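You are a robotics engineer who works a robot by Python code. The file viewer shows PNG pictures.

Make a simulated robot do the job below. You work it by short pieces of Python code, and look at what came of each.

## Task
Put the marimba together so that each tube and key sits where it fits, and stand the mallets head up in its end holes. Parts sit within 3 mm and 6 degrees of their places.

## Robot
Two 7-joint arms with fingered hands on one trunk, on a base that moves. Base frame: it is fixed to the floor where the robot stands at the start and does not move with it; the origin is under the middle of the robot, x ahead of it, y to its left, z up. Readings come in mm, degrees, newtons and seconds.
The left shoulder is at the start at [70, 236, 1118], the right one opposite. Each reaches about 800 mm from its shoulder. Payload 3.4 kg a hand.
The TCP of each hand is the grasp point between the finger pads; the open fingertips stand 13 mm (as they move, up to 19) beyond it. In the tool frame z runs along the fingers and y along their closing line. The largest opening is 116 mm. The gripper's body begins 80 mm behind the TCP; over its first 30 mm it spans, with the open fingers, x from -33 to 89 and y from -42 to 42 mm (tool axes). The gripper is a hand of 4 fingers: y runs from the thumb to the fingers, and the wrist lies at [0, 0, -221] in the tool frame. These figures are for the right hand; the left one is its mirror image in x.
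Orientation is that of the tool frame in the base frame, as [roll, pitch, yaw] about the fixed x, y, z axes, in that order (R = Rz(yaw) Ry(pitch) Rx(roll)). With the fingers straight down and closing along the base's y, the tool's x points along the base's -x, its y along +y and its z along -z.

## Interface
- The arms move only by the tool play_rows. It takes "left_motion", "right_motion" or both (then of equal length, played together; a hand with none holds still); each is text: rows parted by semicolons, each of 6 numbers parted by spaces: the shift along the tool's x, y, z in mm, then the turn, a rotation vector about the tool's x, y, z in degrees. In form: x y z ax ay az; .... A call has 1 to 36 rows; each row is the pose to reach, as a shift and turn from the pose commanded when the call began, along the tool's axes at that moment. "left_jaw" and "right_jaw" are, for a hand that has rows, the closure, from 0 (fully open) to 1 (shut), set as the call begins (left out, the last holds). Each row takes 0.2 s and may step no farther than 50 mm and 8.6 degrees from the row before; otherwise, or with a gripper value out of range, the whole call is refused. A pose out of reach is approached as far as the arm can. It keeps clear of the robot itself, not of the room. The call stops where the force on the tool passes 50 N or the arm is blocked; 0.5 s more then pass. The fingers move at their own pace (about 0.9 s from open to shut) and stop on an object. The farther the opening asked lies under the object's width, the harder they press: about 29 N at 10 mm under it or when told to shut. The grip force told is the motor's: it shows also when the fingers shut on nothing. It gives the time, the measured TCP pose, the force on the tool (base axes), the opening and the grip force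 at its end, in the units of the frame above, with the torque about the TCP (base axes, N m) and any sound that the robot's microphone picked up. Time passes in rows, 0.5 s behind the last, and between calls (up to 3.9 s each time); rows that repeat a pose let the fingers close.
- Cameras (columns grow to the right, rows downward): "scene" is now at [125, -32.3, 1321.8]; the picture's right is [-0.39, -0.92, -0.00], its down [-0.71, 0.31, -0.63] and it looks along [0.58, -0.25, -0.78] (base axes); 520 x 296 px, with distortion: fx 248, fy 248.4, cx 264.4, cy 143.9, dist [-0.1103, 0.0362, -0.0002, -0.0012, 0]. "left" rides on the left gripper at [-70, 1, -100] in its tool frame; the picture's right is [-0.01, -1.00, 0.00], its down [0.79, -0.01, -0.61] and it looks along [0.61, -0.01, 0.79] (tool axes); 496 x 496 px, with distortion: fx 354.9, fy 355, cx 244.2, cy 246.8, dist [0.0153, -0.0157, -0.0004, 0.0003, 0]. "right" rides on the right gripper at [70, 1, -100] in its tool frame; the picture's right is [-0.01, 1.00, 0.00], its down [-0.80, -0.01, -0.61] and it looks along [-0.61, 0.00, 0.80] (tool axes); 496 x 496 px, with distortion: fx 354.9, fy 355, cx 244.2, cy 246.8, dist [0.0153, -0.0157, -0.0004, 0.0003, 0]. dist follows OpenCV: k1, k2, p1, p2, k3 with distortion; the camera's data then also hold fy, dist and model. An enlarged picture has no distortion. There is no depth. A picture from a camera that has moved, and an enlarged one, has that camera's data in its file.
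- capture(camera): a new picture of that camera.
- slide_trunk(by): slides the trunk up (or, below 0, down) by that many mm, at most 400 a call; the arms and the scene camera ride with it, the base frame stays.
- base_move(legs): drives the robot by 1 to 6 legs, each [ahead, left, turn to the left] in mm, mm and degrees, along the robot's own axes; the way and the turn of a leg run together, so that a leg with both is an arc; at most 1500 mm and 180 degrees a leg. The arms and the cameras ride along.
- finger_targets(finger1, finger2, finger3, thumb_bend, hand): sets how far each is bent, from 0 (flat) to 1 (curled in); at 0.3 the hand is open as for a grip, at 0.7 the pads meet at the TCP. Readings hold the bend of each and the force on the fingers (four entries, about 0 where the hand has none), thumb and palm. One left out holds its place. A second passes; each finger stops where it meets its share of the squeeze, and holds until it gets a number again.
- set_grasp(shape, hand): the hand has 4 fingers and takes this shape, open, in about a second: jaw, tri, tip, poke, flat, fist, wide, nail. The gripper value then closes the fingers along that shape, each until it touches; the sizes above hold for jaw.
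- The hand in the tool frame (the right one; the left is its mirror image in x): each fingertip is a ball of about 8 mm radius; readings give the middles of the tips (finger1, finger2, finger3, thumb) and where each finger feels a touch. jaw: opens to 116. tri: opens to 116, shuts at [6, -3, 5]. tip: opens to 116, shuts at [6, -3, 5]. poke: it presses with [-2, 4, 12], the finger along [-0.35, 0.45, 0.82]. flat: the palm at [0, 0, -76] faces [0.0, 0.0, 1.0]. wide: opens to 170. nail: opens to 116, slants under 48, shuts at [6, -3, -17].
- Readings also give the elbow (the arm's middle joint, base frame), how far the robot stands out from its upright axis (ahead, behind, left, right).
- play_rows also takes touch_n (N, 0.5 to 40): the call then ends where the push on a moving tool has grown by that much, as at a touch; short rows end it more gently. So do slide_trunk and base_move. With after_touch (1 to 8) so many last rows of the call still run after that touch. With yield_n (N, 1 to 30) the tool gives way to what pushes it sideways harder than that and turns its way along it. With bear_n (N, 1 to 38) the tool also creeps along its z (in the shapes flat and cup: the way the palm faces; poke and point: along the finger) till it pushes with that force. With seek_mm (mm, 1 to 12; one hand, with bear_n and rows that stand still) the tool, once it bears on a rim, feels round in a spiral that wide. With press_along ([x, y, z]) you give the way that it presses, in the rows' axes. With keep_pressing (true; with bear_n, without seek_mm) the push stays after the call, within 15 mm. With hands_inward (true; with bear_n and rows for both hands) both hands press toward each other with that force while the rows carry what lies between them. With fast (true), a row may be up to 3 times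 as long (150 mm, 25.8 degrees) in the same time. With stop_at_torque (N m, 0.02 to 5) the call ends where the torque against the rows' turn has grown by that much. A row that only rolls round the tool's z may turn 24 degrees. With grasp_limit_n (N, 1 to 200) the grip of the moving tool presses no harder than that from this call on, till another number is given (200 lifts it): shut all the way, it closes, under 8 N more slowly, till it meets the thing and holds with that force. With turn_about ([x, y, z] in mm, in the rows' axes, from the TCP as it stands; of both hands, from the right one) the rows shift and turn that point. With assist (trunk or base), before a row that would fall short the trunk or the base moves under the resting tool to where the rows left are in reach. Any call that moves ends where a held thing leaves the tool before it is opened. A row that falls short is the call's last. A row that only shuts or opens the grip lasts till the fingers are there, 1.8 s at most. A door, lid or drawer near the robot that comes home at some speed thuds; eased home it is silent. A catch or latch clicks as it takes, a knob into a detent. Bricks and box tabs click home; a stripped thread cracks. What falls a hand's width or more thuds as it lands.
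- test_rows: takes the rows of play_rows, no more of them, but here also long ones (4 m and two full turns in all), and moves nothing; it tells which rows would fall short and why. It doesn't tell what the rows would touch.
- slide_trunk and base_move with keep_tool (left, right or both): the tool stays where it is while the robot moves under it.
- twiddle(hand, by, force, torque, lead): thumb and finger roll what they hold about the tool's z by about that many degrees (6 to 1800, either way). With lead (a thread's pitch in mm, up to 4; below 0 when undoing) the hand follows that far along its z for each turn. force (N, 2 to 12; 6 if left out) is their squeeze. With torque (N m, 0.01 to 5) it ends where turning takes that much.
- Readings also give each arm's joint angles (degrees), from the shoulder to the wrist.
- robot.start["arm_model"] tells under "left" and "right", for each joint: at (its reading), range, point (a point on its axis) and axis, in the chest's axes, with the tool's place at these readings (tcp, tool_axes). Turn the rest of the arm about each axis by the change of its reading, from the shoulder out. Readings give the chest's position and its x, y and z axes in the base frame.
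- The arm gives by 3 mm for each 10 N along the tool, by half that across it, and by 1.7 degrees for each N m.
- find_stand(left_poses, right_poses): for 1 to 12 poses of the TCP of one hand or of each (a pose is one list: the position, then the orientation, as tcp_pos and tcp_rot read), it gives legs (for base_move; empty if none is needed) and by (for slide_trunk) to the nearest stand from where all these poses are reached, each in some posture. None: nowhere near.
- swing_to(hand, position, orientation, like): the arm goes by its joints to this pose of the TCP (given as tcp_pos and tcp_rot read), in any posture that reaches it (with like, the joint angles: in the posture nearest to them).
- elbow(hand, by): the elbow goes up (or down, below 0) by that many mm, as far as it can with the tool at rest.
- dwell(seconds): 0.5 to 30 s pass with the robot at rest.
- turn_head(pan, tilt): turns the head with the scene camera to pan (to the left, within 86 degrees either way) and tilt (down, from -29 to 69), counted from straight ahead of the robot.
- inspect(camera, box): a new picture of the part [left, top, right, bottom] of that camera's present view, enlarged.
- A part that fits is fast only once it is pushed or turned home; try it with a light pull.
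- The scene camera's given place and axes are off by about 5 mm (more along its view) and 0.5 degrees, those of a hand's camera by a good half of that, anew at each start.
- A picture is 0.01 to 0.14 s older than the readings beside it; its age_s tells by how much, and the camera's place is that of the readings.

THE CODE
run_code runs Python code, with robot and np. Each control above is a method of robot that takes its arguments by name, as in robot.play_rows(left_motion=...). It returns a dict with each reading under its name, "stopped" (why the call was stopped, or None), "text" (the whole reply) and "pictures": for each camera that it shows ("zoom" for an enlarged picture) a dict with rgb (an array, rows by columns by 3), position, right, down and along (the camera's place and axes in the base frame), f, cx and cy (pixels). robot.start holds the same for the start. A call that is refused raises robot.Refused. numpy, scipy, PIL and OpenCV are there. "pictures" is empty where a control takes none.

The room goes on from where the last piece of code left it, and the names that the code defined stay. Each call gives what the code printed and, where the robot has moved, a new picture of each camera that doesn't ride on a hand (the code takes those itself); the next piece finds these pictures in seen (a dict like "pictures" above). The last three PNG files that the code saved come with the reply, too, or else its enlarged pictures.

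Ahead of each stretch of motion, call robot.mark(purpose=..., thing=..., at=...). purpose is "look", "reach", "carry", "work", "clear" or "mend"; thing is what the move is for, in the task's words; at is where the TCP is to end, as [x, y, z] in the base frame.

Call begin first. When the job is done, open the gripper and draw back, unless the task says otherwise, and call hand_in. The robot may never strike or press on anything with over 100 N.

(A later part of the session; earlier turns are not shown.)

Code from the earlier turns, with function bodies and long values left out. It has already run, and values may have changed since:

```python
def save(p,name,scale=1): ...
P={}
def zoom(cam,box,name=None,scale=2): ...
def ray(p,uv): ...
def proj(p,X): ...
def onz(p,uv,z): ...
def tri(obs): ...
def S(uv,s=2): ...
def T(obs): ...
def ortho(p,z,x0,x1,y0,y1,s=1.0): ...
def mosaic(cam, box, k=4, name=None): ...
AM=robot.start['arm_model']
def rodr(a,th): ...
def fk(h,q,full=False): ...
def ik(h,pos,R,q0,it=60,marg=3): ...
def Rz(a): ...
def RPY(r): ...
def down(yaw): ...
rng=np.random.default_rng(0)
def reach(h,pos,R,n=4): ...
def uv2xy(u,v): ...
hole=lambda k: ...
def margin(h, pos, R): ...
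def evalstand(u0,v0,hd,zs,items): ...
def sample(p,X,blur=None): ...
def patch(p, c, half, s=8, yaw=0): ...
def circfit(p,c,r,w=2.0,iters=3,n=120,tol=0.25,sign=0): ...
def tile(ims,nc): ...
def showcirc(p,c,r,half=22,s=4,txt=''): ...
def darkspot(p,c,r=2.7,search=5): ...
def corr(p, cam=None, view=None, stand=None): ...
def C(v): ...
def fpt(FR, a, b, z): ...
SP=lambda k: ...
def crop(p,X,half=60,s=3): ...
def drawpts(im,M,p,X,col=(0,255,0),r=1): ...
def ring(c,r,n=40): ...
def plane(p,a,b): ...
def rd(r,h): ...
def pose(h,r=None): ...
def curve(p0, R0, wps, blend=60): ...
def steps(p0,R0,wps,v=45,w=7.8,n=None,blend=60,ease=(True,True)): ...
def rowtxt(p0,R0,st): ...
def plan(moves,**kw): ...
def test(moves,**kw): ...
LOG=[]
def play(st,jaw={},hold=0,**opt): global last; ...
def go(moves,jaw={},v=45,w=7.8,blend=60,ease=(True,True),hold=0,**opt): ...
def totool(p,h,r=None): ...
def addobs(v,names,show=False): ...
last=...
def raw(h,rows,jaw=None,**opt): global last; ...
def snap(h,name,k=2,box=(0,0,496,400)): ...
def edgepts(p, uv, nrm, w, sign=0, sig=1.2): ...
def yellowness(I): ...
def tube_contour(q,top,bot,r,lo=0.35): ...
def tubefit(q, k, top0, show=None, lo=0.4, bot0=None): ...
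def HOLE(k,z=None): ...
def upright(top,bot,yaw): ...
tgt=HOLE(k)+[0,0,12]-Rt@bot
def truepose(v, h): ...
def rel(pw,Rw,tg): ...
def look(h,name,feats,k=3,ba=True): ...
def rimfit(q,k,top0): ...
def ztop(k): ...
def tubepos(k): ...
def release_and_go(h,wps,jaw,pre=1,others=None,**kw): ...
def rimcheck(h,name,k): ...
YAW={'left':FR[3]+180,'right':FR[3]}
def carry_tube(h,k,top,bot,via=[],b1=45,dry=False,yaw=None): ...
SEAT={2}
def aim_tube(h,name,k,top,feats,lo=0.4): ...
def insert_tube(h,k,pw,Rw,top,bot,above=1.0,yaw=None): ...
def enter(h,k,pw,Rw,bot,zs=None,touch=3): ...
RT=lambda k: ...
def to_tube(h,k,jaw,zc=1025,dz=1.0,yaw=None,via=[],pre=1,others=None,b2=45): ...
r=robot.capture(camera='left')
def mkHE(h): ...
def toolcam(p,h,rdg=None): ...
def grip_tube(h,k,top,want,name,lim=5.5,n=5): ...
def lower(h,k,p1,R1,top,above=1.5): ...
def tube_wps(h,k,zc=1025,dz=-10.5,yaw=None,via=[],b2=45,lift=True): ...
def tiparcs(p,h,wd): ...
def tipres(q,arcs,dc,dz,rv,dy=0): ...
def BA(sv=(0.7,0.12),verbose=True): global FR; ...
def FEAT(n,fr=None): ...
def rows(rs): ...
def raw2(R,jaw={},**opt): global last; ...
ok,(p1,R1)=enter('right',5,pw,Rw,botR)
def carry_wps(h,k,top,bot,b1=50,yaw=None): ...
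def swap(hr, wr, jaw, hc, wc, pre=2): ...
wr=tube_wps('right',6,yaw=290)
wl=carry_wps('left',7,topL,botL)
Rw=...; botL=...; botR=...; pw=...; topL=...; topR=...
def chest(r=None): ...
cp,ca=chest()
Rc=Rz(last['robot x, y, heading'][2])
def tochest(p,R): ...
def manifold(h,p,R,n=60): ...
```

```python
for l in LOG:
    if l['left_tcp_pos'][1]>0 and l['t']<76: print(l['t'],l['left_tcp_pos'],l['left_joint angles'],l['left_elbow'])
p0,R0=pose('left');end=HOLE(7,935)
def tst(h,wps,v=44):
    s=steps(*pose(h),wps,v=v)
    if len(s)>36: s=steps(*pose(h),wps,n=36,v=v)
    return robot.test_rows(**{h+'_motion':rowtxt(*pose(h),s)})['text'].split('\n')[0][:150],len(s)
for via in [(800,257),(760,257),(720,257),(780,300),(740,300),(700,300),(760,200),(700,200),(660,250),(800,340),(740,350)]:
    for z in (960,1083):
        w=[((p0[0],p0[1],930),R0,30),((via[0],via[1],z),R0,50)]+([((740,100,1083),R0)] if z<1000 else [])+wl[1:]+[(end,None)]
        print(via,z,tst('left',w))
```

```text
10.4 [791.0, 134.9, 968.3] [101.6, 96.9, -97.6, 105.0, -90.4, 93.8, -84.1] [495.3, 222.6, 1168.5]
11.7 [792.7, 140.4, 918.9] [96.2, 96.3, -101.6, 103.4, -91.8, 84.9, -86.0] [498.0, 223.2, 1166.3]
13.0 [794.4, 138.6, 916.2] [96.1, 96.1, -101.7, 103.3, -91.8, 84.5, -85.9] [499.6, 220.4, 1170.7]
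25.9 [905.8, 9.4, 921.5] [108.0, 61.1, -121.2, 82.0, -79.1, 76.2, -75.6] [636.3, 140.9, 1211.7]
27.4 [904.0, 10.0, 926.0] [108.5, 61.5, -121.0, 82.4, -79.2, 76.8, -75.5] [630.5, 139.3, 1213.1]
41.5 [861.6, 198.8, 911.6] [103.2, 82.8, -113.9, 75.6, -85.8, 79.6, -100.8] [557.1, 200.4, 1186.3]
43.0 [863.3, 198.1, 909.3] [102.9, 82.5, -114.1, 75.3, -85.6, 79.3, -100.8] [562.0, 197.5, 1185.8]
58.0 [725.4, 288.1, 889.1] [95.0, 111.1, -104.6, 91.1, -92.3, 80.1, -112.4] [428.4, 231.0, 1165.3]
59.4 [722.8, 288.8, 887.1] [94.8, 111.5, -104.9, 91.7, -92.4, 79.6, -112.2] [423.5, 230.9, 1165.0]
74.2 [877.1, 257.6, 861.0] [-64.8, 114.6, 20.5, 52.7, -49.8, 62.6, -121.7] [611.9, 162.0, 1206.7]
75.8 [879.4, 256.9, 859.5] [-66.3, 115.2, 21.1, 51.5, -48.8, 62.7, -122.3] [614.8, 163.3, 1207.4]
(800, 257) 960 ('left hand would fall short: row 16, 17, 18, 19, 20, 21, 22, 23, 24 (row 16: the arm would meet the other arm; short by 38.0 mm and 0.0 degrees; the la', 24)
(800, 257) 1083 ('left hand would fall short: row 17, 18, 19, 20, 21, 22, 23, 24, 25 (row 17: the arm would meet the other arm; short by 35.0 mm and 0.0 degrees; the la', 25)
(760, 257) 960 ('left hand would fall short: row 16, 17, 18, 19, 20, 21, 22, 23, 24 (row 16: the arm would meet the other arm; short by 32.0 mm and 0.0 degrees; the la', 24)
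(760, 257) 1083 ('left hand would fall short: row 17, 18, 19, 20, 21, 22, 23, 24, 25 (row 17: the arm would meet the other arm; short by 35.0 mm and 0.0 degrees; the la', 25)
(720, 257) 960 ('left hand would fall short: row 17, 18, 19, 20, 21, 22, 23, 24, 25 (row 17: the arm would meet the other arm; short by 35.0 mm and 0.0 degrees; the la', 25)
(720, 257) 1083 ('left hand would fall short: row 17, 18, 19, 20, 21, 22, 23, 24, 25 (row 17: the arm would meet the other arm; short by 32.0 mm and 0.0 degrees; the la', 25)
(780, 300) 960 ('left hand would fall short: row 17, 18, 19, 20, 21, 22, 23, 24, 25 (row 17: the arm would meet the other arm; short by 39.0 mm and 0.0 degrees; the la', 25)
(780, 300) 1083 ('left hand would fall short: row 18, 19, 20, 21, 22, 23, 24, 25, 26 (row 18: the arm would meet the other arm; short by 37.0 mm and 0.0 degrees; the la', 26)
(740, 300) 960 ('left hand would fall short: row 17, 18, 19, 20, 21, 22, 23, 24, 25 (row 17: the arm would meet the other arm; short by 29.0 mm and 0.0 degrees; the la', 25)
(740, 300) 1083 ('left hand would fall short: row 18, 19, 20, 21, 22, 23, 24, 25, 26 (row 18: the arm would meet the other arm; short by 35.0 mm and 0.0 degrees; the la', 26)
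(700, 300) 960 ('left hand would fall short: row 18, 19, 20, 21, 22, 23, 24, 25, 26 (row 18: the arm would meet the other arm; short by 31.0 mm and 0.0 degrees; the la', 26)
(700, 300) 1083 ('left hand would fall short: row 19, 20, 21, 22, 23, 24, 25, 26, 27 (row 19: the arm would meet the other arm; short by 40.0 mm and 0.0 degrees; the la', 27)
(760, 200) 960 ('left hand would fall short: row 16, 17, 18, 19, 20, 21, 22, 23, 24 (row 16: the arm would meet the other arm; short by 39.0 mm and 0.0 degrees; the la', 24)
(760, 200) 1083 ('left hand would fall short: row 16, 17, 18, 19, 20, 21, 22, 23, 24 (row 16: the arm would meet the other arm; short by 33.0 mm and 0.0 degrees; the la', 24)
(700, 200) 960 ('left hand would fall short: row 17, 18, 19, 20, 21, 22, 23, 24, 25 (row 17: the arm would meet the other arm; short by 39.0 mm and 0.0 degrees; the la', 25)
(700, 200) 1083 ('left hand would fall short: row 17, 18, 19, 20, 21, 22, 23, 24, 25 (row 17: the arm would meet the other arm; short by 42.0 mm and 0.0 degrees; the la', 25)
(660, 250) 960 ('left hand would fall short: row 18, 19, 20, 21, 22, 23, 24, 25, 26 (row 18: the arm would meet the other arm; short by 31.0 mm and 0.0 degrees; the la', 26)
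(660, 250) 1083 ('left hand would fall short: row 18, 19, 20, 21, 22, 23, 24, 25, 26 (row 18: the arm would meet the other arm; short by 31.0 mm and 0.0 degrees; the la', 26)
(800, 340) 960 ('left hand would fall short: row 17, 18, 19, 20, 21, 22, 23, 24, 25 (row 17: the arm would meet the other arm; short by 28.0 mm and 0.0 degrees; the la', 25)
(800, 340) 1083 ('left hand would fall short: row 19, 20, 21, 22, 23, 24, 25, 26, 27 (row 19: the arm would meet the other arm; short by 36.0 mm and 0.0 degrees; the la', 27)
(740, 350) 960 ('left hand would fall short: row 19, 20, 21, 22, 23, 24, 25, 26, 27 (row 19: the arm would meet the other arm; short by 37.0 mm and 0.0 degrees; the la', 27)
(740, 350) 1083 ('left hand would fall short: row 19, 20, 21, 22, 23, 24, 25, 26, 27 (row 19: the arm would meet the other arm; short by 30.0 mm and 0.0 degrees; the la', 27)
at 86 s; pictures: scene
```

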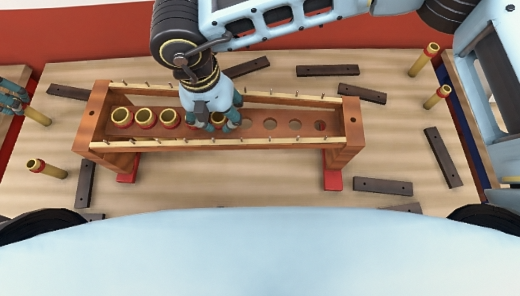

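```python
def tst2(wl_,wr_,v=46):
    n=max(len(steps(*pose('left'),wl_,v=v)),24);n=min(n,36)
    sr=steps(*pose('right'),wr_,v=46,n=22);sr=sr+[sr[-1]]*(n-22)
    s=steps(*pose('left'),wl_,n=n,v=v)
    return robot.test_rows(left_motion=rowtxt(*pose('left'),s),right_motion=rowtxt(*pose('right'),sr))['text'].split('\n')[0][:130],n
for via in [(800,257),(760,257),(720,257),(780,300),(740,300),(700,300),(760,200),(700,200),(660,250),(800,340),(740,350)]:
    for z in (930,1083):
        w=[((p0[0],p0[1],930),R0,30),((via[0],via[1],z),R0,50)]+([((780,130,1083),R0)] if z<1000 else [])+wl[1:]+[(end,None)]
        print(via,z,tst2(w,wr))
```

```text
(800, 257) 930 ('left hand would fall short: row 19, 20, 21, 22, 23, 24 (row 19: joint 2 at its end (1 is at the shoulder); short by 38.0 mm and 0.', 24)
(800, 257) 1083 ('left hand would fall short: row 19, 20, 21, 22, 23, 24 (row 19: joint 2 at its end (1 is at the shoulder); short by 31.0 mm and 0.', 24)
(760, 257) 930 ('left hand would fall short: row 19, 20, 21, 22, 23, 24 (row 19: joint 2 at its end (1 is at the shoulder); short by 32.0 mm and 0.', 24)
(760, 257) 1083 ('left hand would fall short: row 19, 20, 21, 22, 23, 24 (row 19: joint 1, 2 at its end (1 is at the shoulder); short by 29.0 mm and', 24)
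(720, 257) 930 ('left hand would fall short: row 20, 21, 22, 23, 24, 25 (row 20: joint 2 at its end (1 is at the shoulder); short by 32.0 mm and 0.', 25)
(720, 257) 1083 ('left hand would fall short: row 19, 20, 21, 22, 23, 24 (row 19: joint 1, 2 at its end (1 is at the shoulder); short by 25.0 mm and', 24)
(780, 300) 930 ('left hand would fall short: row 19, 20, 21, 22, 23, 24 (row 19: joint 1, 2 at its end (1 is at the shoulder); short by 30.0 mm and', 24)
(780, 300) 1083 ('left hand would fall short: row 20, 21, 22, 23, 24, 25 (row 20: joint 2 at its end (1 is at the shoulder); short by 30.0 mm and 0.', 25)
(740, 300) 930 ('left hand would fall short: row 20, 21, 22, 23, 24, 25 (row 20: joint 2 at its end (1 is at the shoulder); short by 30.0 mm and 0.', 25)
(740, 300) 1083 ('left hand would fall short: row 20, 21, 22, 23, 24, 25 (row 20: joint 1, 2 at its end (1 is at the shoulder); short by 26.0 mm and', 25)
(700, 300) 930 ('left hand would fall short: row 21, 22, 23, 24, 25, 26 (row 21: joint 2 at its end (1 is at the shoulder); short by 29.0 mm and 0.', 26)
(700, 300) 1083 ('left hand would fall short: row 21, 22, 23, 24, 25, 26 (row 21: joint 1, 2 at its end (1 is at the shoulder); short by 29.0 mm and', 26)
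(760, 200) 930 ('left hand would fall short: row 19, 20, 21, 22, 23, 24 (row 19: joint 1, 2 at its end (1 is at the shoulder); short by 35.0 mm and', 24)
(760, 200) 1083 ('left hand would fall short: row 19, 20, 21, 22, 23, 24 (row 19: joint 2 at its end (1 is at the shoulder); short by 36.0 mm and 0.', 24)
(700, 200) 930 ('left hand would fall short: row 20, 21, 22, 23, 24, 25 (row 20: joint 1, 2 at its end (1 is at the shoulder); short by 31.0 mm and', 25)
(700, 200) 1083 ('left hand would fall short: row 19, 20, 21, 22, 23, 24 (row 19: joint 1, 2 at its end (1 is at the shoulder); short by 31.0 mm and', 24)
(660, 250) 930 ('left hand would fall short: row 21, 22, 23, 24, 25, 26 (row 21: joint 2 at its end (1 is at the shoulder); short by 26.0 mm and 0.', 26)
(660, 250) 1083 ('left hand would fall short: row 20, 21, 22, 23, 24, 25 (row 20: joint 2 at its end (1 is at the shoulder); short by 26.0 mm and 0.', 25)
(800, 340) 930 ('left hand would fall short: row 20, 21, 22, 23, 24, 25 (row 20: joint 2 at its end (1 is at the shoulder); short by 31.0 mm and 0.', 25)
(800, 340) 1083 ('left hand would fall short: row 21, 22, 23, 24, 25, 26 (row 21: joint 1, 2 at its end (1 is at the shoulder); short by 28.0 mm and', 26)
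(740, 350) 930 ('left hand would fall short: row 21, 22, 23, 24, 25, 26 (row 21: joint 1, 2 at its end (1 is at the shoulder); short by 26.0 mm and', 26)
(740, 350) 1083 ('left hand would fall short: row 21, 22, 23, 24, 25, 26 (row 21: joint 2 at its end (1 is at the shoulder); short by 23.0 mm and 0.', 26)
at 86 s; pictures: scene
```

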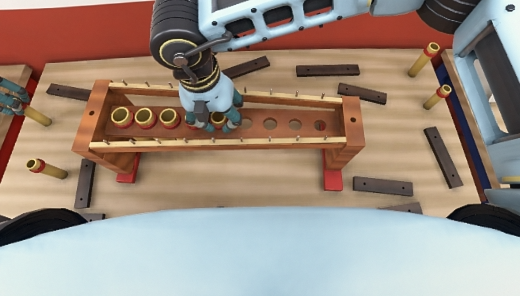

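```python
def towork(pc,Rr): return Rc@pc+chest()[0],Rc@Rr
def simswing(h,q0,q1,tool_pt=(0,0,0),n=11):
    out=[]
    for f in np.linspace(0,1,n):
        pc,Rr,pts,_=fk(h,np.array(q0)*(1-f)+np.array(q1)*f,True);p,R=towork(pc,Rr)
        out.append((p,np.degrees(np.arccos(-R[2,2])),p+R@np.array(tool_pt,float),Rc@pts[3]+chest()[0]))
    return out
U=lambda p: p[0]*0.9774-p[1]*0.2113
qa=np.array(last['left_joint angles'])
for start in [(878,257,1083),(800,220,1083)]:
    q0,e=ik('left',*tochest(start,down(163.4)),qa,marg=0);print('start',start,q0.round(),e)
    for endp in [HOLE(7,1083),np.array([700,-100,1083]),np.array([740,80,1083])]:
        best=None
        for seed in ([90,15,-70,109,-82,105,5],[115,18,-90,109,-65,89,-1],[100,70,-80,120,-70,100,-40],[70,80,-60,120,-70,110,-40]):
            q1,e=ik('left',*tochest(endp,down(163.4)),seed,marg=3)
            if e>1: continue
            s=simswing('left',q0,q1,(0,0,97))
            print('  end',endp.round(),q1.round(),'max tilt %.0f'%max(a[1] for a in s),'min foot z %.0f'%min(a[2][2] for a in s),'max u %.0f'%max(max(U(a[2]),U(a[0])) for a in s),'max z %.0f'%max(a[0][2] for a in s))
```

```text
start (878, 257, 1083) [ -33.  121.   13.   49.  -56.   90. -121.] 0.2804732595944792
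code56:6: RuntimeWarning: invalid value encountered in arccos
  out.append((p,np.degrees(np.arccos(-R[2,2])),p+R@np.array(tool_pt,float),Rc@pts[3]+chest()[0]))
  end [ 631. -345. 1083.] [ 93.  14. -70. 109. -80. 109.   5.] max tilt nan min foot z 837 max u 804 max z 1083
  end [ 631. -345. 1083.] [115.  18. -90. 109. -65.  90.  -2.] max tilt nan min foot z 864 max u 844 max z 1094
  end [ 631. -345. 1083.] [107.  17. -83. 109. -70.  96.   1.] max tilt nan min foot z 854 max u 831 max z 1085
  end [ 631. -345. 1083.] [ 92.  14. -69. 109. -81. 110.   5.] max tilt nan min foot z 835 max u 804 max z 1083
  end [ 700 -100 1083] [ 85.  68. -58. 130. -73. 112. -29.] max tilt nan min foot z 928 max u 804 max z 1083
  end [ 700 -100 1083] [115.  71. -90. 130. -68. 103. -32.] max tilt nan min foot z 927 max u 804 max z 1083
  end [ 700 -100 1083] [104.  71. -79. 130. -70. 106. -31.] max tilt nan min foot z 929 max u 804 max z 1083
  end [ 700 -100 1083] [ 85.  68. -58. 130. -73. 112. -29.] max tilt nan min foot z 928 max u 804 max z 1083
  end [ 740   80 1083] [ 75.  97. -52. 117. -78. 109. -70.] max tilt nan min foot z 974 max u 804 max z 1091
  end [ 740   80 1083] [100.  96. -76. 117. -79. 112. -70.] max tilt nan min foot z 964 max u 804 max z 1096
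  end [ 740   80 1083] [100.  96. -76. 117. -79. 112. -70.] max tilt nan min foot z 964 max u 804 max z 1096
  end [ 740   80 1083] [ 76.  97. -53. 117. -78. 109. -70.] max tilt nan min foot z 973 max u 804 max z 1091
start (800, 220, 1083) [  14.  114.  -17.   85.  -66.   91. -105.] 0.09190454853092823
  end [ 631. -345. 1083.] [ 93.  14. -70. 109. -80. 109.   5.] max tilt nan min foot z 894 max u 801 max z 1083
  end [ 631. -345. 1083.] [115.  18. -90. 109. -65.  90.  -2.] max tilt nan min foot z 914 max u 824 max z 1093
  end [ 631. -345. 1083.] [107.  17. -83. 109. -70.  96.   1.] max tilt nan min foot z 907 max u 817 max z 1087
  end [ 631. -345. 1083.] [ 92.  14. -69. 109. -81. 110.   5.] max tilt nan min foot z 893 max u 799 max z 1083
  end [ 700 -100 1083] [ 85.  68. -58. 130. -73. 112. -29.] max tilt nan min foot z 942 max u 736 max z 1083
  end [ 700 -100 1083] [115.  71. -90. 130. -68. 103. -32.] max tilt nan min foot z 940 max u 743 max z 1083
  end [ 700 -100 1083] [104.  71. -79. 130. -70. 106. -31.] max tilt nan min foot z 941 max u 740 max z 1083
  end [ 700 -100 1083] [ 85.  68. -58. 130. -73. 112. -29.] max tilt nan min foot z 942 max u 736 max z 1083
  end [ 740   80 1083] [ 75.  97. -52. 117. -78. 109. -70.] max tilt nan min foot z 972 max u 735 max z 1083
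  end [ 740   80 1083] [100.  96. -76. 117. -79. 112. -70.] max tilt nan min foot z 964 max u 735 max z 1083
  end [ 740   80 1083] [100.  96. -76. 117. -79. 112. -70.] max tilt nan min foot z 964 max u 735 max z 1083
  end [ 740   80 1083] [ 76.  97. -53. 117. -78. 109. -70.] max tilt nan min foot z 971 max u 735 max z 1083
at 86 s; pictures: none, as the robot has not moved
```

```python
robot.mark(purpose='reach',thing='tube 6',at=(tubepos(6)-[0,0,12]).round().tolist())
p0,R0=pose('left')
sl=steps(p0,R0,[((p0[0],p0[1],960),R0,50),((850,235,1125),R0)],v=42)
sr=[pose('right')]*2+steps(*pose('right'),wr,v=44)
sl=[pose('left')]*(len(sr)-len(sl))+sl
print(robot.test_rows(left_motion=rowtxt(*pose('left'),sl),right_motion=rowtxt(*pose('right'),sr))['text'].split('\n')[0])
play({'left':sl,'right':sr},{'right':0.73})
topR,botR=rimcheck('right','R6',6)
q0=np.array(last['left_joint angles']);print(q0,last['right_joint angles'])
endp=np.array([705,-100,1125])
q1,e=ik('left',*tochest(endp,down(163.4)),[110,70,-85,125,-68,103,-32],marg=3);print(q1,e)
for a in simswing('left',q0,q1,(0,0,97)): print(a[0].round(),np.round(a[1],1),a[2].round(),a[3].round())
```

```text
every row is in reach
left t=92.4 n=23 pos [ 849.2  234.2 1124.8] rot [180.0, 0.0, 163.5] err [-0.8 -0.8 -0.2] 0.1deg F [-0.3, -0.1, -0.6] w 14.2 gf 6.3 stop None
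right t=92.4 n=23 pos [ 766.4 -838.3  871.5] rot [-179.8, 0.2, -69.7] err [ 2.  -0.2  1.2] 0.4deg F [0.6, 0.0, 0.1] w 32.0 gf 0.0 stop None
  >> ["left joints allow a turn about the tool's z of: [60.0, -300.0]", "right joints allow a turn about the tool's z of: [210.0, -130.0]"]
  tube in hand: rim [  1.1   2.4 -11.5] q 1.00 foot [  0.6   2.6 107.5] dr 0.07 inliers 57
[ -14.   119.9    5.4   61.7  -59.6   94.9 -114.1] [85.7, 43.0, -103.5, 39.4, -78.9, 77.0, -38.7]
[114.3  67.8 -82.3 123.8 -64.4 109.3 -31.7] 0.009349710748412815
[ 846.  238. 1125.] 0.1 [ 847.  237. 1028.] [ 551.  172. 1305.]
[ 818.  237. 1108.] 5.5 [ 817.  228. 1012.] [ 525.  193. 1289.]
[ 799.  219. 1087.] 11.4 [796. 200. 992.] [ 507.  208. 1267.]
[ 789.  186. 1069.] 17.0 [784. 158. 976.] [ 500.  218. 1241.]
[ 784.  141. 1057.] 21.6 [776. 106. 967.] [ 503.  222. 1216.]
[ 781.   89. 1056.] 24.4 [769.  50. 968.] [ 514.  221. 1195.]
[ 775.   36. 1065.] 24.9 [760.  -2. 977.] [ 533.  215. 1182.]
[ 764.  -14. 1079.] 22.7 [747. -47. 990.] [ 555.  206. 1180.]
[ 747.  -54. 1096.] 17.6 [ 731.  -79. 1004.] [ 577.  193. 1188.]
[ 726.  -84. 1112.] 10.0 [ 716.  -97. 1017.] [ 595.  180. 1207.]
[ 705. -100. 1125.] nan [ 705. -100. 1028.] [ 606.  166. 1234.]
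at 92 s; pictures: scene, l1.png
```

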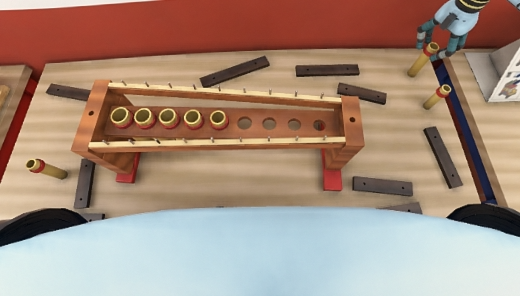

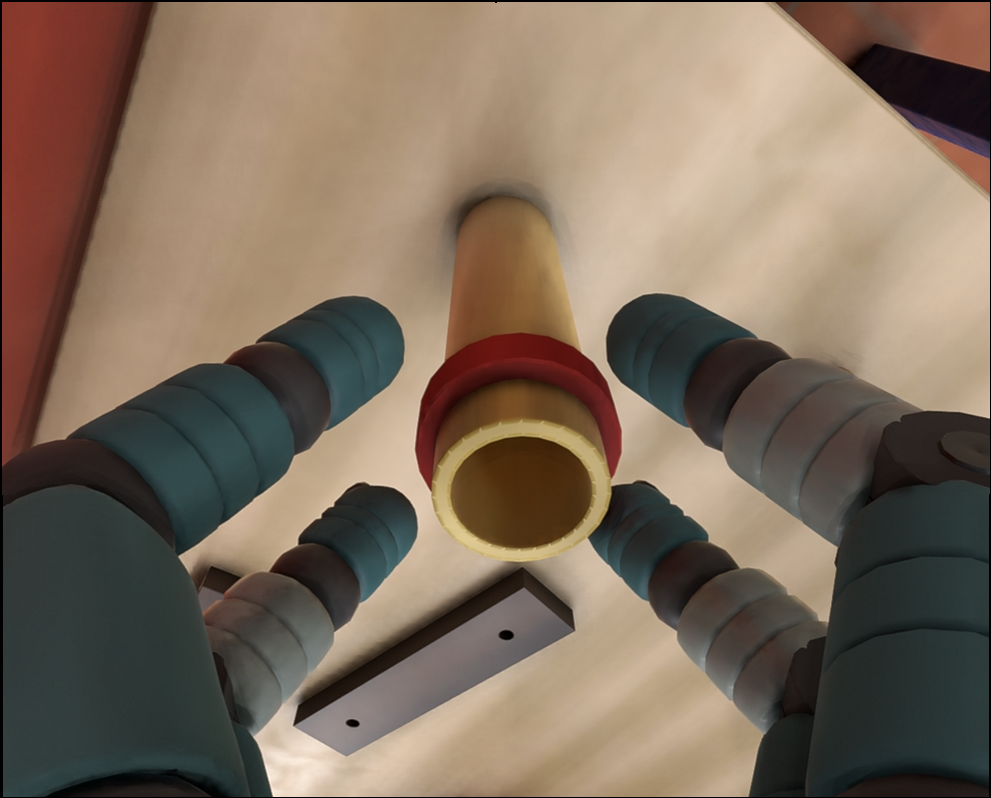

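```python
res_=[]
for endp in [(725,-30,1150),(760,0,1150),(780,30,1150),(800,60,1150),(760,-40,1160),(740,-100,1170),(800,0,1150)]:
    for seed in ([85,75,-55,115,-70,110,-40],[100,75,-70,115,-70,110,-40],[115,75,-85,115,-70,110,-40],[130,75,-100,115,-70,110,-40]):
        q1,e=ik('left',*tochest(endp,down(163.4)),seed,marg=2)
        if e>1: continue
        s=simswing('left',q0,q1,(0,0,97))
        print(endp,q1.round(),'tilt %.0f'%np.nanmax([a[1] for a in s]),'tcp z %.0f'%min(a[0][2] for a in s),'foot z %.0f'%min(a[2][2] for a in s))
```

```text
(725, -30, 1150) [ 137.   76. -104.  118.  -64.  113.  -47.] tilt 24 tcp z 1068 foot z 979
(725, -30, 1150) [ 137.   76. -104.  118.  -64.  113.  -47.] tilt 24 tcp z 1068 foot z 979
(725, -30, 1150) [ 137.   76. -104.  118.  -64.  113.  -47.] tilt 24 tcp z 1068 foot z 979
(725, -30, 1150) [ 137.   76. -104.  118.  -64.  113.  -47.] tilt 24 tcp z 1068 foot z 979
(760, 0, 1150) [ 141.   76. -111.  110.  -68.  113.  -57.] tilt 24 tcp z 1056 foot z 967
(760, 0, 1150) [ 140.   76. -110.  110.  -68.  113.  -57.] tilt 24 tcp z 1056 foot z 967
(760, 0, 1150) [ 141.   76. -110.  110.  -68.  113.  -57.] tilt 24 tcp z 1056 foot z 967
(760, 0, 1150) [ 140.   76. -110.  110.  -68.  113.  -57.] tilt 24 tcp z 1056 foot z 967
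(780, 30, 1150) [ 145.   76. -117.  104.  -71.  113.  -64.] tilt 23 tcp z 1049 foot z 959
(780, 30, 1150) [ 146.   76. -118.  104.  -71.  113.  -64.] tilt 23 tcp z 1048 foot z 959
(780, 30, 1150) [ 146.   76. -118.  104.  -71.  113.  -64.] tilt 23 tcp z 1048 foot z 958
(780, 30, 1150) [ 146.   76. -119.  104.  -71.  113.  -64.] tilt 23 tcp z 1048 foot z 958
(800, 60, 1150) [ 147.   76. -121.   97.  -74.  113.  -72.] tilt 23 tcp z 1041 foot z 951
(800, 60, 1150) [ 148.   76. -122.   97.  -74.  113.  -72.] tilt 23 tcp z 1040 foot z 951
(800, 60, 1150) [ 149.   75. -123.   97.  -73.  112.  -72.] tilt 23 tcp z 1040 foot z 950
(800, 60, 1150) [ 147.   76. -121.   97.  -74.  113.  -72.] tilt 22 tcp z 1042 foot z 952
(760, -40, 1160) [130.  70. -98. 109. -67. 113. -50.] tilt 25 tcp z 1058 foot z 970
(760, -40, 1160) [130.  70. -99. 109. -67. 113. -50.] tilt 25 tcp z 1058 foot z 970
(760, -40, 1160) [130.  70. -98. 109. -67. 113. -50.] tilt 25 tcp z 1058 foot z 970
(760, -40, 1160) [130.  70. -99. 109. -66. 113. -50.] tilt 25 tcp z 1058 foot z 970
(740, -100, 1170) [122.  61. -87. 110. -63. 113. -38.] tilt 29 tcp z 1058 foot z 970
(740, -100, 1170) [122.  61. -87. 111. -63. 113. -38.] tilt 29 tcp z 1058 foot z 970
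(740, -100, 1170) [122.  61. -87. 110. -63. 113. -38.] tilt 29 tcp z 1058 foot z 970
(740, -100, 1170) [131.  61. -97. 111. -61. 110. -40.] tilt 30 tcp z 1055 foot z 968
(800, 0, 1150) [ 128.   71. -100.  100.  -73.  113.  -61.] tilt 23 tcp z 1045 foot z 955
(800, 0, 1150) [ 128.   71. -100.  100.  -73.  113.  -61.] tilt 23 tcp z 1045 foot z 955
(800, 0, 1150) [ 128.   71. -100.  100.  -73.  113.  -61.] tilt 23 tcp z 1045 foot z 955
(800, 0, 1150) [ 128.   71. -101.  100.  -73.  113.  -61.] tilt 23 tcp z 1045 foot z 955
at 92 s; pictures: none, as the robot has not moved
```

```python
def follow(h,q,pts,R):
    for p in pts: q,e=ik(h,*tochest(p,R),q,marg=1)
    return q,e
pa=pose('left')[0]
for S_ in [(800,200,1125),(770,160,1125),(760,100,1125),(740,40,1125),(720,-30,1125)]:
    qs,e=follow('left',q0,np.linspace(pa,S_,10),down(163.4))
    for endp in [(740,40,1110),(720,-30,1110),(705,-100,1110),(690,-170,1110),(670,-240,1110)]:
        out=[]
        for seed in ([85,75,-55,115,-70,110,-40],[115,75,-85,115,-70,110,-40]):
            q1,e=ik('left',*tochest(endp,down(163.4)),seed,marg=2)
            s=simswing('left',qs,q1,(0,0,97))
            out.append(f"{q1[:3].round()} tilt {np.nanmax([a[1] for a in s]):.0f} tcp z {min(a[0][2] for a in s):.0f}")
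        print(S_,qs[:3].round(),endp,*out)
```

```text
(800, 200, 1125) [ 11. 116.  -8.] (740, 40, 1110) [ 18. 101.   6.] tilt 3 tcp z 1109 [ 168.   87. -140.] tilt 17 tcp z 1054
(800, 200, 1125) [ 11. 116.  -8.] (720, -30, 1110) [105.  81. -75.] tilt 14 tcp z 1075 [115.  81. -85.] tilt 15 tcp z 1073
(800, 200, 1125) [ 11. 116.  -8.] (705, -100, 1110) [ 96.  67. -65.] tilt 17 tcp z 1067 [114.  69. -85.] tilt 19 tcp z 1065
(800, 200, 1125) [ 11. 116.  -8.] (690, -170, 1110) [ 94.  52. -63.] tilt 22 tcp z 1052 [114.  55. -85.] tilt 24 tcp z 1055
(800, 200, 1125) [ 11. 116.  -8.] (670, -240, 1110) [ 94.  36. -64.] tilt 26 tcp z 1035 [115.  40. -86.] tilt 29 tcp z 1047
(770, 160, 1125) [ 23. 118. -16.] (740, 40, 1110) [ 18. 101.   6.] tilt 2 tcp z 1110 [ 168.   87. -140.] tilt 17 tcp z 1060
(770, 160, 1125) [ 23. 118. -16.] (720, -30, 1110) [105.  81. -75.] tilt 12 tcp z 1081 [115.  81. -85.] tilt 13 tcp z 1078
(770, 160, 1125) [ 23. 118. -16.] (705, -100, 1110) [ 96.  67. -65.] tilt 15 tcp z 1075 [114.  69. -85.] tilt 18 tcp z 1073
(770, 160, 1125) [ 23. 118. -16.] (690, -170, 1110) [ 94.  52. -63.] tilt 19 tcp z 1065 [114.  55. -85.] tilt 22 tcp z 1067
(770, 160, 1125) [ 23. 118. -16.] (670, -240, 1110) [ 94.  36. -64.] tilt 23 tcp z 1053 [115.  40. -86.] tilt 27 tcp z 1063
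(760, 100, 1125) [ 21. 120. -10.] (740, 40, 1110) [ 18. 101.   6.] tilt 1 tcp z 1110 [ 168.   87. -140.] tilt 17 tcp z 1068
(760, 100, 1125) [ 21. 120. -10.] (720, -30, 1110) [105.  81. -75.] tilt 12 tcp z 1086 [115.  81. -85.] tilt 13 tcp z 1084
(760, 100, 1125) [ 21. 120. -10.] (705, -100, 1110) [ 96.  67. -65.] tilt 15 tcp z 1081 [114.  69. -85.] tilt 17 tcp z 1080
(760, 100, 1125) [ 21. 120. -10.] (690, -170, 1110) [ 94.  52. -63.] tilt 18 tcp z 1073 [114.  55. -85.] tilt 22 tcp z 1077
(760, 100, 1125) [ 21. 120. -10.] (670, -240, 1110) [ 94.  36. -64.] tilt 22 tcp z 1065 [115.  40. -86.] tilt 27 tcp z 1075
(740, 40, 1125) [ 18. 122.  -3.] (740, 40, 1110) [ 18. 101.   6.] tilt 0 tcp z 1110 [ 168.   87. -140.] tilt 17 tcp z 1075
(740, 40, 1125) [ 18. 122.  -3.] (720, -30, 1110) [105.  81. -75.] tilt 12 tcp z 1092 [115.  81. -85.] tilt 13 tcp z 1090
(740, 40, 1125) [ 18. 122.  -3.] (705, -100, 1110) [ 96.  67. -65.] tilt 14 tcp z 1088 [114.  69. -85.] tilt 17 tcp z 1088
(740, 40, 1125) [ 18. 122.  -3.] (690, -170, 1110) [ 94.  52. -63.] tilt 18 tcp z 1082 [114.  55. -85.] tilt 23 tcp z 1087
(740, 40, 1125) [ 18. 122.  -3.] (670, -240, 1110) [ 94.  36. -64.] tilt 23 tcp z 1077 [115.  40. -86.] tilt 28 tcp z 1088
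(720, -30, 1125) [  9. 127.  10.] (740, 40, 1110) [ 18. 101.   6.] tilt 0 tcp z 1110 [ 168.   87. -140.] tilt 19 tcp z 1083
(720, -30, 1125) [  9. 127.  10.] (720, -30, 1110) [105.  81. -75.] tilt 12 tcp z 1097 [115.  81. -85.] tilt 14 tcp z 1096
(720, -30, 1125) [  9. 127.  10.] (705, -100, 1110) [ 96.  67. -65.] tilt 15 tcp z 1095 [114.  69. -85.] tilt 19 tcp z 1096
(720, -30, 1125) [  9. 127.  10.] (690, -170, 1110) [ 94.  52. -63.] tilt 20 tcp z 1092 [114.  55. -85.] tilt 25 tcp z 1099
(720, -30, 1125) [  9. 127.  10.] (670, -240, 1110) [ 94.  36. -64.] tilt 25 tcp z 1089 [115.  40. -86.] tilt 31 tcp z 1104
at 92 s; pictures: none, as the robot has not moved
```

```python
robot.mark(purpose='carry',thing='tube 7',at=(HOLE(7)+[0,0,15]).round().tolist())
p0,R0=pose('left');sl=steps(p0,R0,[((742,45,1125),R0)],v=45)
raw2({'left':rel(p0,R0,sl),'right':[topR-np.array([0.5,0,-12.3])]*len(sl)},{'right':1},grasp_limit_n=6)
snap('right','R7',2);topR,botR=tubefit(toolcam(P['R7'],'right'),6,[0,0,-12.3]);save(P['R7'],'l1.png',0.7)
q0=np.array(last['left_joint angles']);print(q0)
endp=HOLE(7,1105)
q1,e=ik('left',*tochest(endp,down(163.4)),[115,18,-90,109,-65,89,-1],marg=3);print(q1,e)
for a in simswing('left',q0,q1,(0,0,97)): print(a[0].round(),np.round(a[1],1),a[2].round(),a[3].round())
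```

```text
left t=94.6 pos [743.6, 45.2, 1127.3] rot [180.0, 0.0, 163.5] F [0.5, -0.6, 0.0] w 14.2 gf 6.1 ff [5.3, 6.8, 5.3, 0.0, 6.8, 0.1] stop None 
   tips [[-19.1, 12.5, 3.8], [19.2, 11.1, 4.2], [18.5, -12.5, 3.7], [-19.3, -15.0, 4.3]] [[-14.6, 7.8, 3.5], [14.8, 7.7, 4.3], [14.1, -10.4, 3.1], [-14.3, -10.0, 3.7]]
right t=94.6 pos [764.3, -838.1, 869.8] rot [-179.8, 0.3, -69.8] F [0.6, -0.1, 0.2] w 15.6 gf 6.8 ff [6.6, 5.3, 6.4, 0.1, 4.7, 0.0] stop None 
   tips [[19.3, 14.7, 3.9], [-18.6, 12.8, 3.9], [-18.9, -13.0, 4.2], [19.6, -15.2, 4.1]] [[13.4, 11.2, 3.0], [-12.5, 9.5, 4.3], [-14.7, -10.0, 3.8], [14.3, -11.8, 3.9]]
  tube in hand: rim [  2.6  -0.6 -14.2] q 0.97 foot [  0.5   1.4 104.7] dr 0.13 inliers 47
[ 19.8 119.1  -3.7 114.7 -57.7  93.8 -72.6]
[117.   17.7 -87.9 106.9 -62.2  92.3  -2.5] 0.004555482731039387
[ 741.   48. 1126.] nan [ 741.   48. 1029.] [ 475.  195. 1310.]
[ 746.   34. 1108.] 10.8 [ 746.   16. 1013.] [ 481.  215. 1263.]
[ 753.    3. 1095.] 20.4 [ 752.  -31. 1004.] [ 501.  222. 1219.]
[ 760.  -43. 1089.] 28.1 [ 754.  -88. 1004.] [ 531.  215. 1183.]
[ 760.  -98. 1092.] 33.3 [ 748. -149. 1011.] [ 569.  197. 1160.]
[ 752. -156. 1102.] 35.6 [ 733. -209. 1023.] [ 609.  169. 1152.]
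[ 734. -213. 1114.] 34.6 [ 710. -262. 1034.] [ 647.  132. 1160.]
[ 707. -263. 1123.] 30.3 [ 681. -304. 1039.] [ 676.   91. 1183.]
[ 677. -302. 1125.] 22.8 [ 653. -332. 1036.] [ 692.   46. 1218.]
[ 649. -330. 1119.] 12.6 [ 635. -345. 1024.] [ 694.   -0. 1259.]
[ 631. -345. 1105.] nan [ 631. -345. 1008.] [ 680.  -45. 1301.]
at 95 s; pictures: scene, l1.png
```

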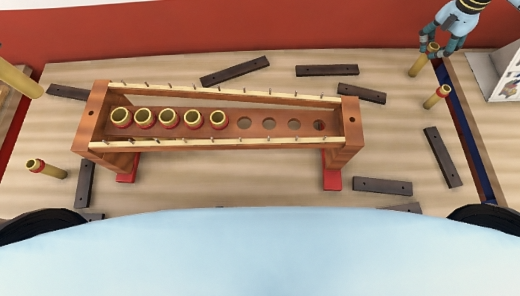

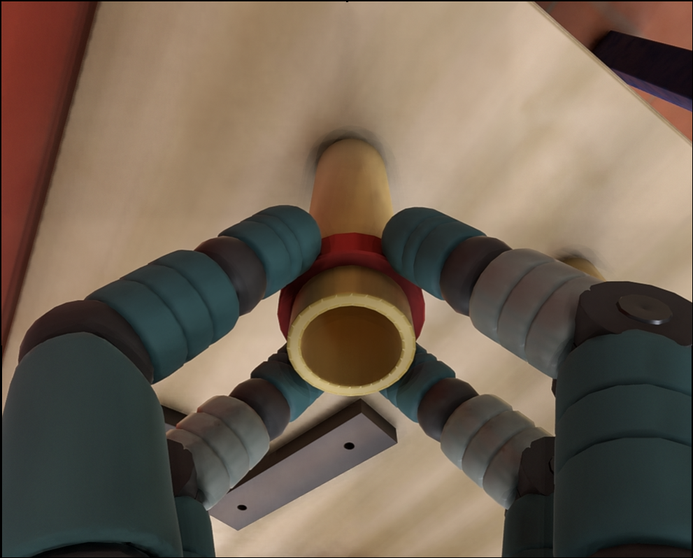

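```python
endp=HOLE(7,1090);q1,e=ik('left',*tochest(endp,down(163.4)),q1,marg=3)
print(min(a[2][2] for a in simswing('left',q0,q1,(0,0,97),21)))
r=robot.swing_to(hand='left',position=endp.round(1).tolist(),orientation=[180,0,163.4],like=q1.round(1).tolist());last=r;rd(r,'left')
snap('left','L23a',2);topL,botL=tubefit(toolcam(P['L23a'],'left'),7,topL,lo=0.5)
p0,R0=pose('left');tgt=HOLE(7)+[0,0,11]-R0@botL
go({'left':[(tgt,R0)]},v=25)
pw,Rw,topL,botL=aim_tube('left','L23',7,topL,['h6','h8','h9','eR'],lo=0.5)
```

```text
992.9992176920941
Traceback (most recent call last):
  File "code61", line 3, in <module>
    r=robot.swing_to(hand='left',position=endp.round(1).tolist(),orientation=[180,0,163.4],like=q1.round(1).tolist());last=r;rd(r,'left')
Refused: it found no way there; nothing moved
at 95 s; pictures: scene
```

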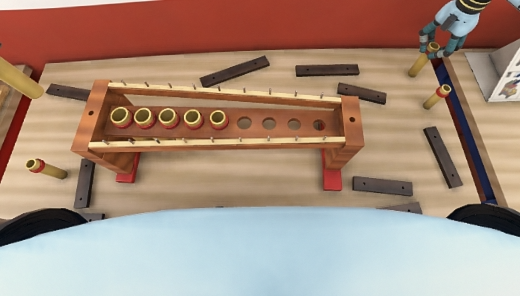

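```python
done=False
for endp,seed in (((690,-170,1110),[100,52,-68,125,-65,105,-20]),((705,-100,1110),[100,67,-68,125,-68,108,-30]),((720,-30,1110),[105,81,-75,122,-70,110,-45]),((725,-10,1090),[100,85,-75,122,-72,108,-48])):
    q1,e=ik('left',*tochest(endp,down(163.4)),seed,marg=3)
    s=simswing('left',q0,q1,(0,0,97),21);print(endp,q1.round(),e,np.nanmax([a[1] for a in s]),min(a[2][2] for a in s))
    try:
        r=robot.swing_to(hand='left',position=list(map(float,endp)),orientation=[180,0,163.4],like=q1.round(1).tolist());last=r;rd(r,'left');done=True;break
    except robot.Refused as ex: print('refused',ex)
```

```text
(690, -170, 1110) [101.  53. -71. 124. -68. 109. -18.] 0.00682940666829977 19.057498941365186 992.6875101442163
refused it found no way there; nothing moved
(705, -100, 1110) [100.  68. -69. 125. -68. 112. -30.] 0.0022637670222276146 14.370846793612651 994.6554804305507
  tcp_pos [705.3, -100.3, 1109.4]
  tcp_rot [180.0, -0.1, 163.4]
  force [-0.8, 0.3, 0.2]
  moment [0.04, 0.01, -0.01]
  grip_width 13.5
  gripper_force 5.4
  shape tri
  bend [0.67, 0.68, 0.67, 0.65]
  finger forces [5.7, 6.7, 5.5, 0.1, 6.5, 0.1]
  fingertips [[-19.1, 12.5, 3.8], [19.2, 11.1, 4.2], [18.5, -12.5, 3.7], [-19.3, -15.0, 4.3]]
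  joint angles [101.4, 69.2, -71.0, 126.3, -68.1, 110.9, -30.6]
  elbow [607.4, 164.4, 1214.6]
 t 98.2 stopped None
at 98 s; pictures: scene
```

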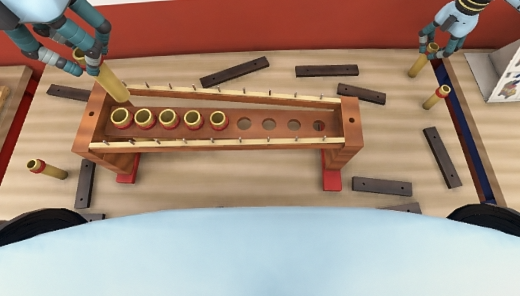

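```python
snap('left','L23a',2);topL,botL=tubefit(toolcam(P['L23a'],'left'),7,topL,lo=0.5)
Rt=upright(topL,botL,YAW['left']);tgt=HOLE(7)+[0,0,11]-Rt@botL
w=[((tgt[0],tgt[1],1080),Rt,30),(tgt,Rt)]
t=tst('left',w+[(HOLE(7,935),None)]);print(t)
if t[0].startswith('every'):
    go({'left':w},v=44)
    pw,Rw,topL,botL=aim_tube('left','L23',7,topL,['h6','h8','h9','eR'],lo=0.5);print(last['left_joint angles'])
```

```text
tube in hand: rim [ -1.1  -0.9 -13.4] q 1.00 foot [ 0.7 -0.7 96.6] dr 0.16 inliers 52
('every row is in reach', 11)
left t=101.6 n=9 pos [ 630.4 -341.8 1028.8] rot [-179.8, 0.7, 163.3] err [-0.2  2.   0.7] 0.3deg F [-0.2, 0.2, -0.4] w 13.6 gf 6.2 stop None
  >> ["left joints allow a turn about the tool's z of: [170.0, -170.0]"]
L23 h6 d [-0.8  0.2  0. ] r 15.02 q 0.97 
L23 h8 d [-1.1 -0.2  0. ] r 13.53 q 0.93 
L23 h9 d [-1.1 -0.4  0. ] r 12.94 q 1.00 
L23 eR d [2.9 2.9 0. ] r 5.50 q 0.00 skip
  tube in hand: rim [ -1.5  -0.7 -13.7] q 1.00 foot [ 0.6 -1.1 96.3] dr 0.18 inliers 51
foot - hole [-0.6  0.3 11.4] rim - hole [  0.1   1.2 121.4]
[99.7, 19.6, -85.0, 115.6, -79.2, 93.2, 4.1]
at 102 s; pictures: scene, t.png, l1.png
```

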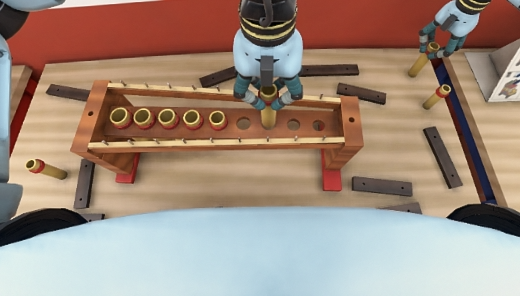

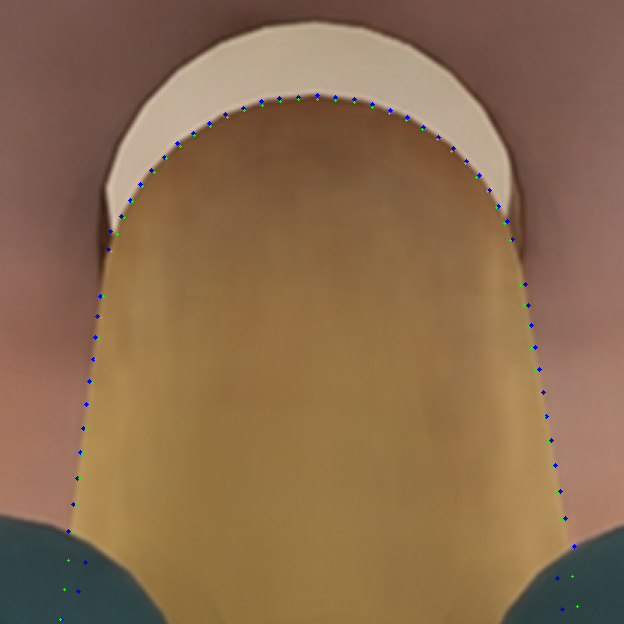

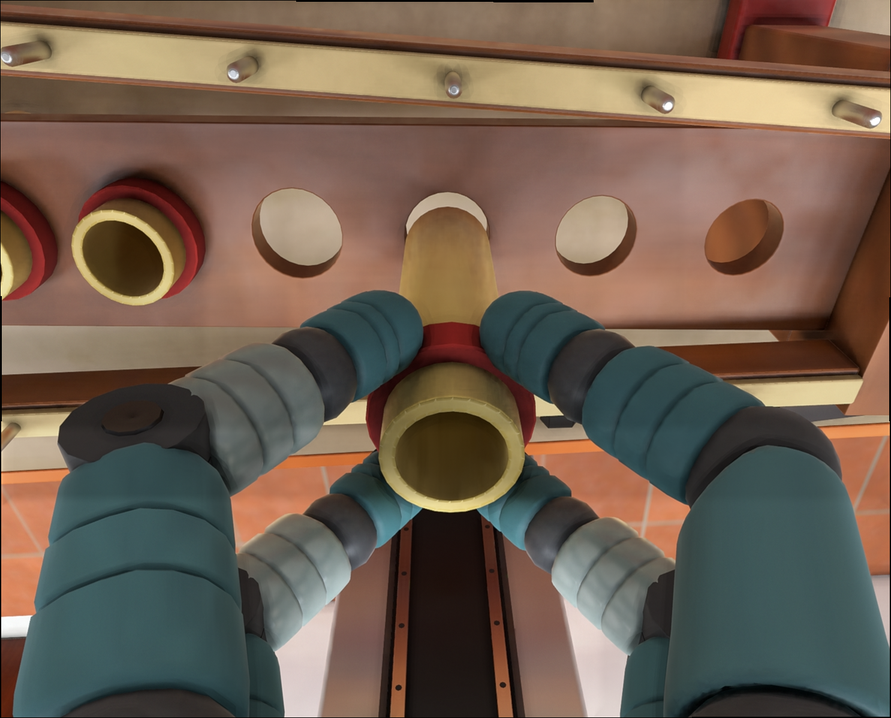

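```python
ok,(p1,R1)=enter('left',7,pw,Rw,botL);print(ok)
if ok: lower('left',7,p1,R1,topL,7.0)
save(snap('left','L24',2),'l1.png');print(last['left_joint angles'])
wl=tube_wps('left',8);c=tubepos(8);Rl=down(YAW['left'])
def tstlong(h,wps):
    p0,R0=pose(h);s=[];R=R0
    for w in wps:
        R=R if w[1] is None else w[1];s.append((np.array(w[0],float),R))
    return robot.test_rows(**{h+'_motion':rowtxt(p0,R0,s)})['text'].split('\n')[0][:160]
for nm,back in (('direct',[((c[0],c[1],1074),None)]),('low',[((c[0],c[1],890),None),((790,130,930),None),((770,80,1074),None)]),('mid',[((c[0],c[1],890),None),((750,110,960),None),((735,70,1074),None)])):
    print(nm,tstlong('left',wl+back+[(HOLE(8,1074),None),(HOLE(8,935),None)]))
```

```text
left t=103.7 pos [630.4, -344.3, 1007.1] rot [-179.9, 0.7, 163.3] F [0.9, -0.1, -0.5] w 13.8 gf 5.9 ff [5.5, 7.5, 4.9, 0.0, 7.9, 0.0] stop None
True
left t=105.2 pos [630.5, -343.4, 936.3] rot [-179.9, 1.2, 163.4] F [-0.3, 0.4, -1.2] w 13.5 gf 5.5 ff [5.6, 7.4, 4.8, 0.1, 7.9, 0.0] stop None
[91.6, 19.1, -95.1, 116.9, -92.0, 85.2, 5.3]
direct every row is in reach
low every row is in reach
mid every row is in reach
at 105 s; pictures: scene, l1.png
```

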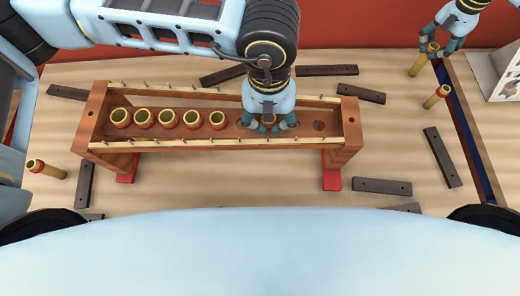

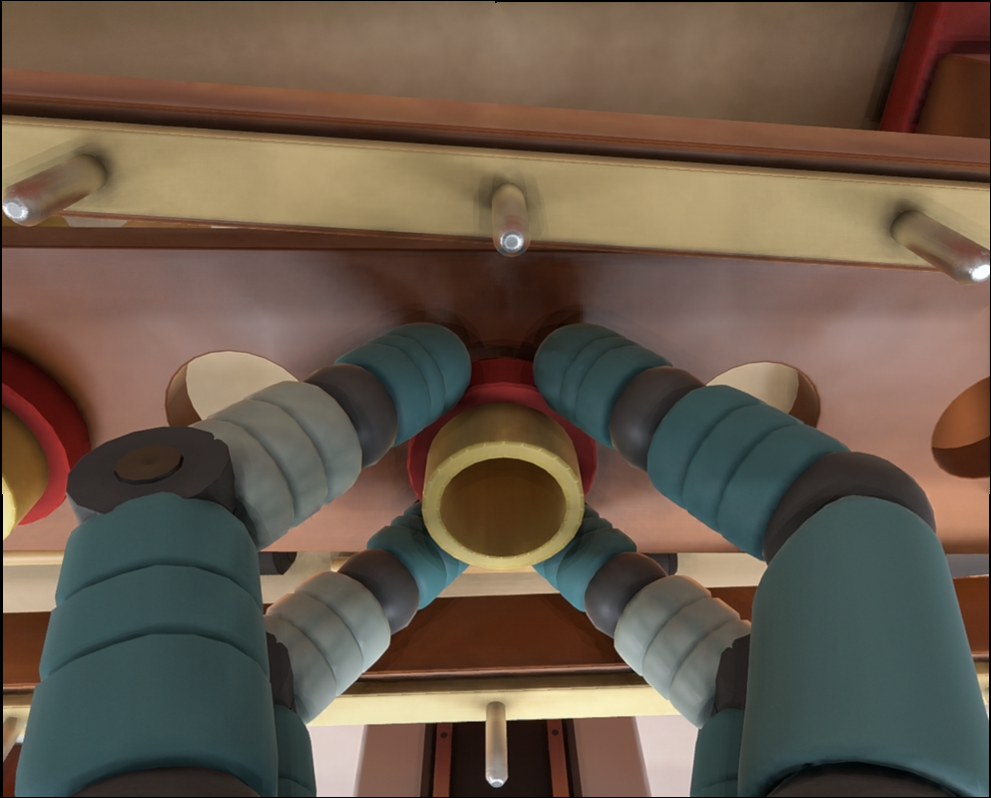

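```python
SEAT.add(7)
wr=carry_wps('right',6,topR,botR)
robot.mark(purpose='carry',thing='tube 6',at=(HOLE(6)+[0,0,15]).round().tolist())
if swap('left',wl,0.73,'right',wr):
    topL,botL=rimcheck('left','L25',8);save(P['L25'],'l0.png',0.7)
    pw,Rw,topR,botR=aim_tube('right','R8',6,topR,['h8','h9'],lo=0.5)
    print(last['left_joint angles'],last['left_elbow'],last['right_joint angles'])
```

```text
n 22 least distance 512 every row is in reach
left t=111.2 n=22 pos [704.  197.3 852.3] rot [-179.7, -0.3, 163.4] err [ 1.6 -1.9  0. ] 0.4deg F [-0.3, -0.5, 0.7] w 30.3 gf 0.1 stop None
right t=111.2 n=22 pos [ 642.4 -299.3 1037.3] rot [-180.0, -0.7, -16.7] err [-0.6 -2.5  0. ] 0.3deg F [0.6, -0.3, -0.2] w 15.3 gf 6.1 stop None
  >> ["left joints allow a turn about the tool's z of: [70.0, -270.0]", "right joints allow a turn about the tool's z of: [220.0, -180.0]"]
  tube in hand: rim [  0.9   0.9 -12.1] q 1.00 foot [ 1.   1.2 88.9] dr 0.09 inliers 58
R8 h8 d [1.  0.2 0. ] r 13.52 q 0.97 
R8 h9 d [1.  0.3 0. ] r 12.81 q 0.57 skip
  tube in hand: rim [  2.8  -1.1 -14.7] q 1.00 foot [  0.2   1.7 104.2] dr 0.17 inliers 54
foot - hole [-2.7 -3.4 13.9] rim - hole [ -0.8  -1.5 132.9]
[89.8, 113.9, -108.6, 110.9, -96.8, 72.7, -94.5] [414.8, 231.2, 1167.5] [114.9, 12.2, -96.0, 108.2, -67.7, 82.1, 5.9]
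at 111 s; pictures: scene, l0.png, t.png, l1.png
```

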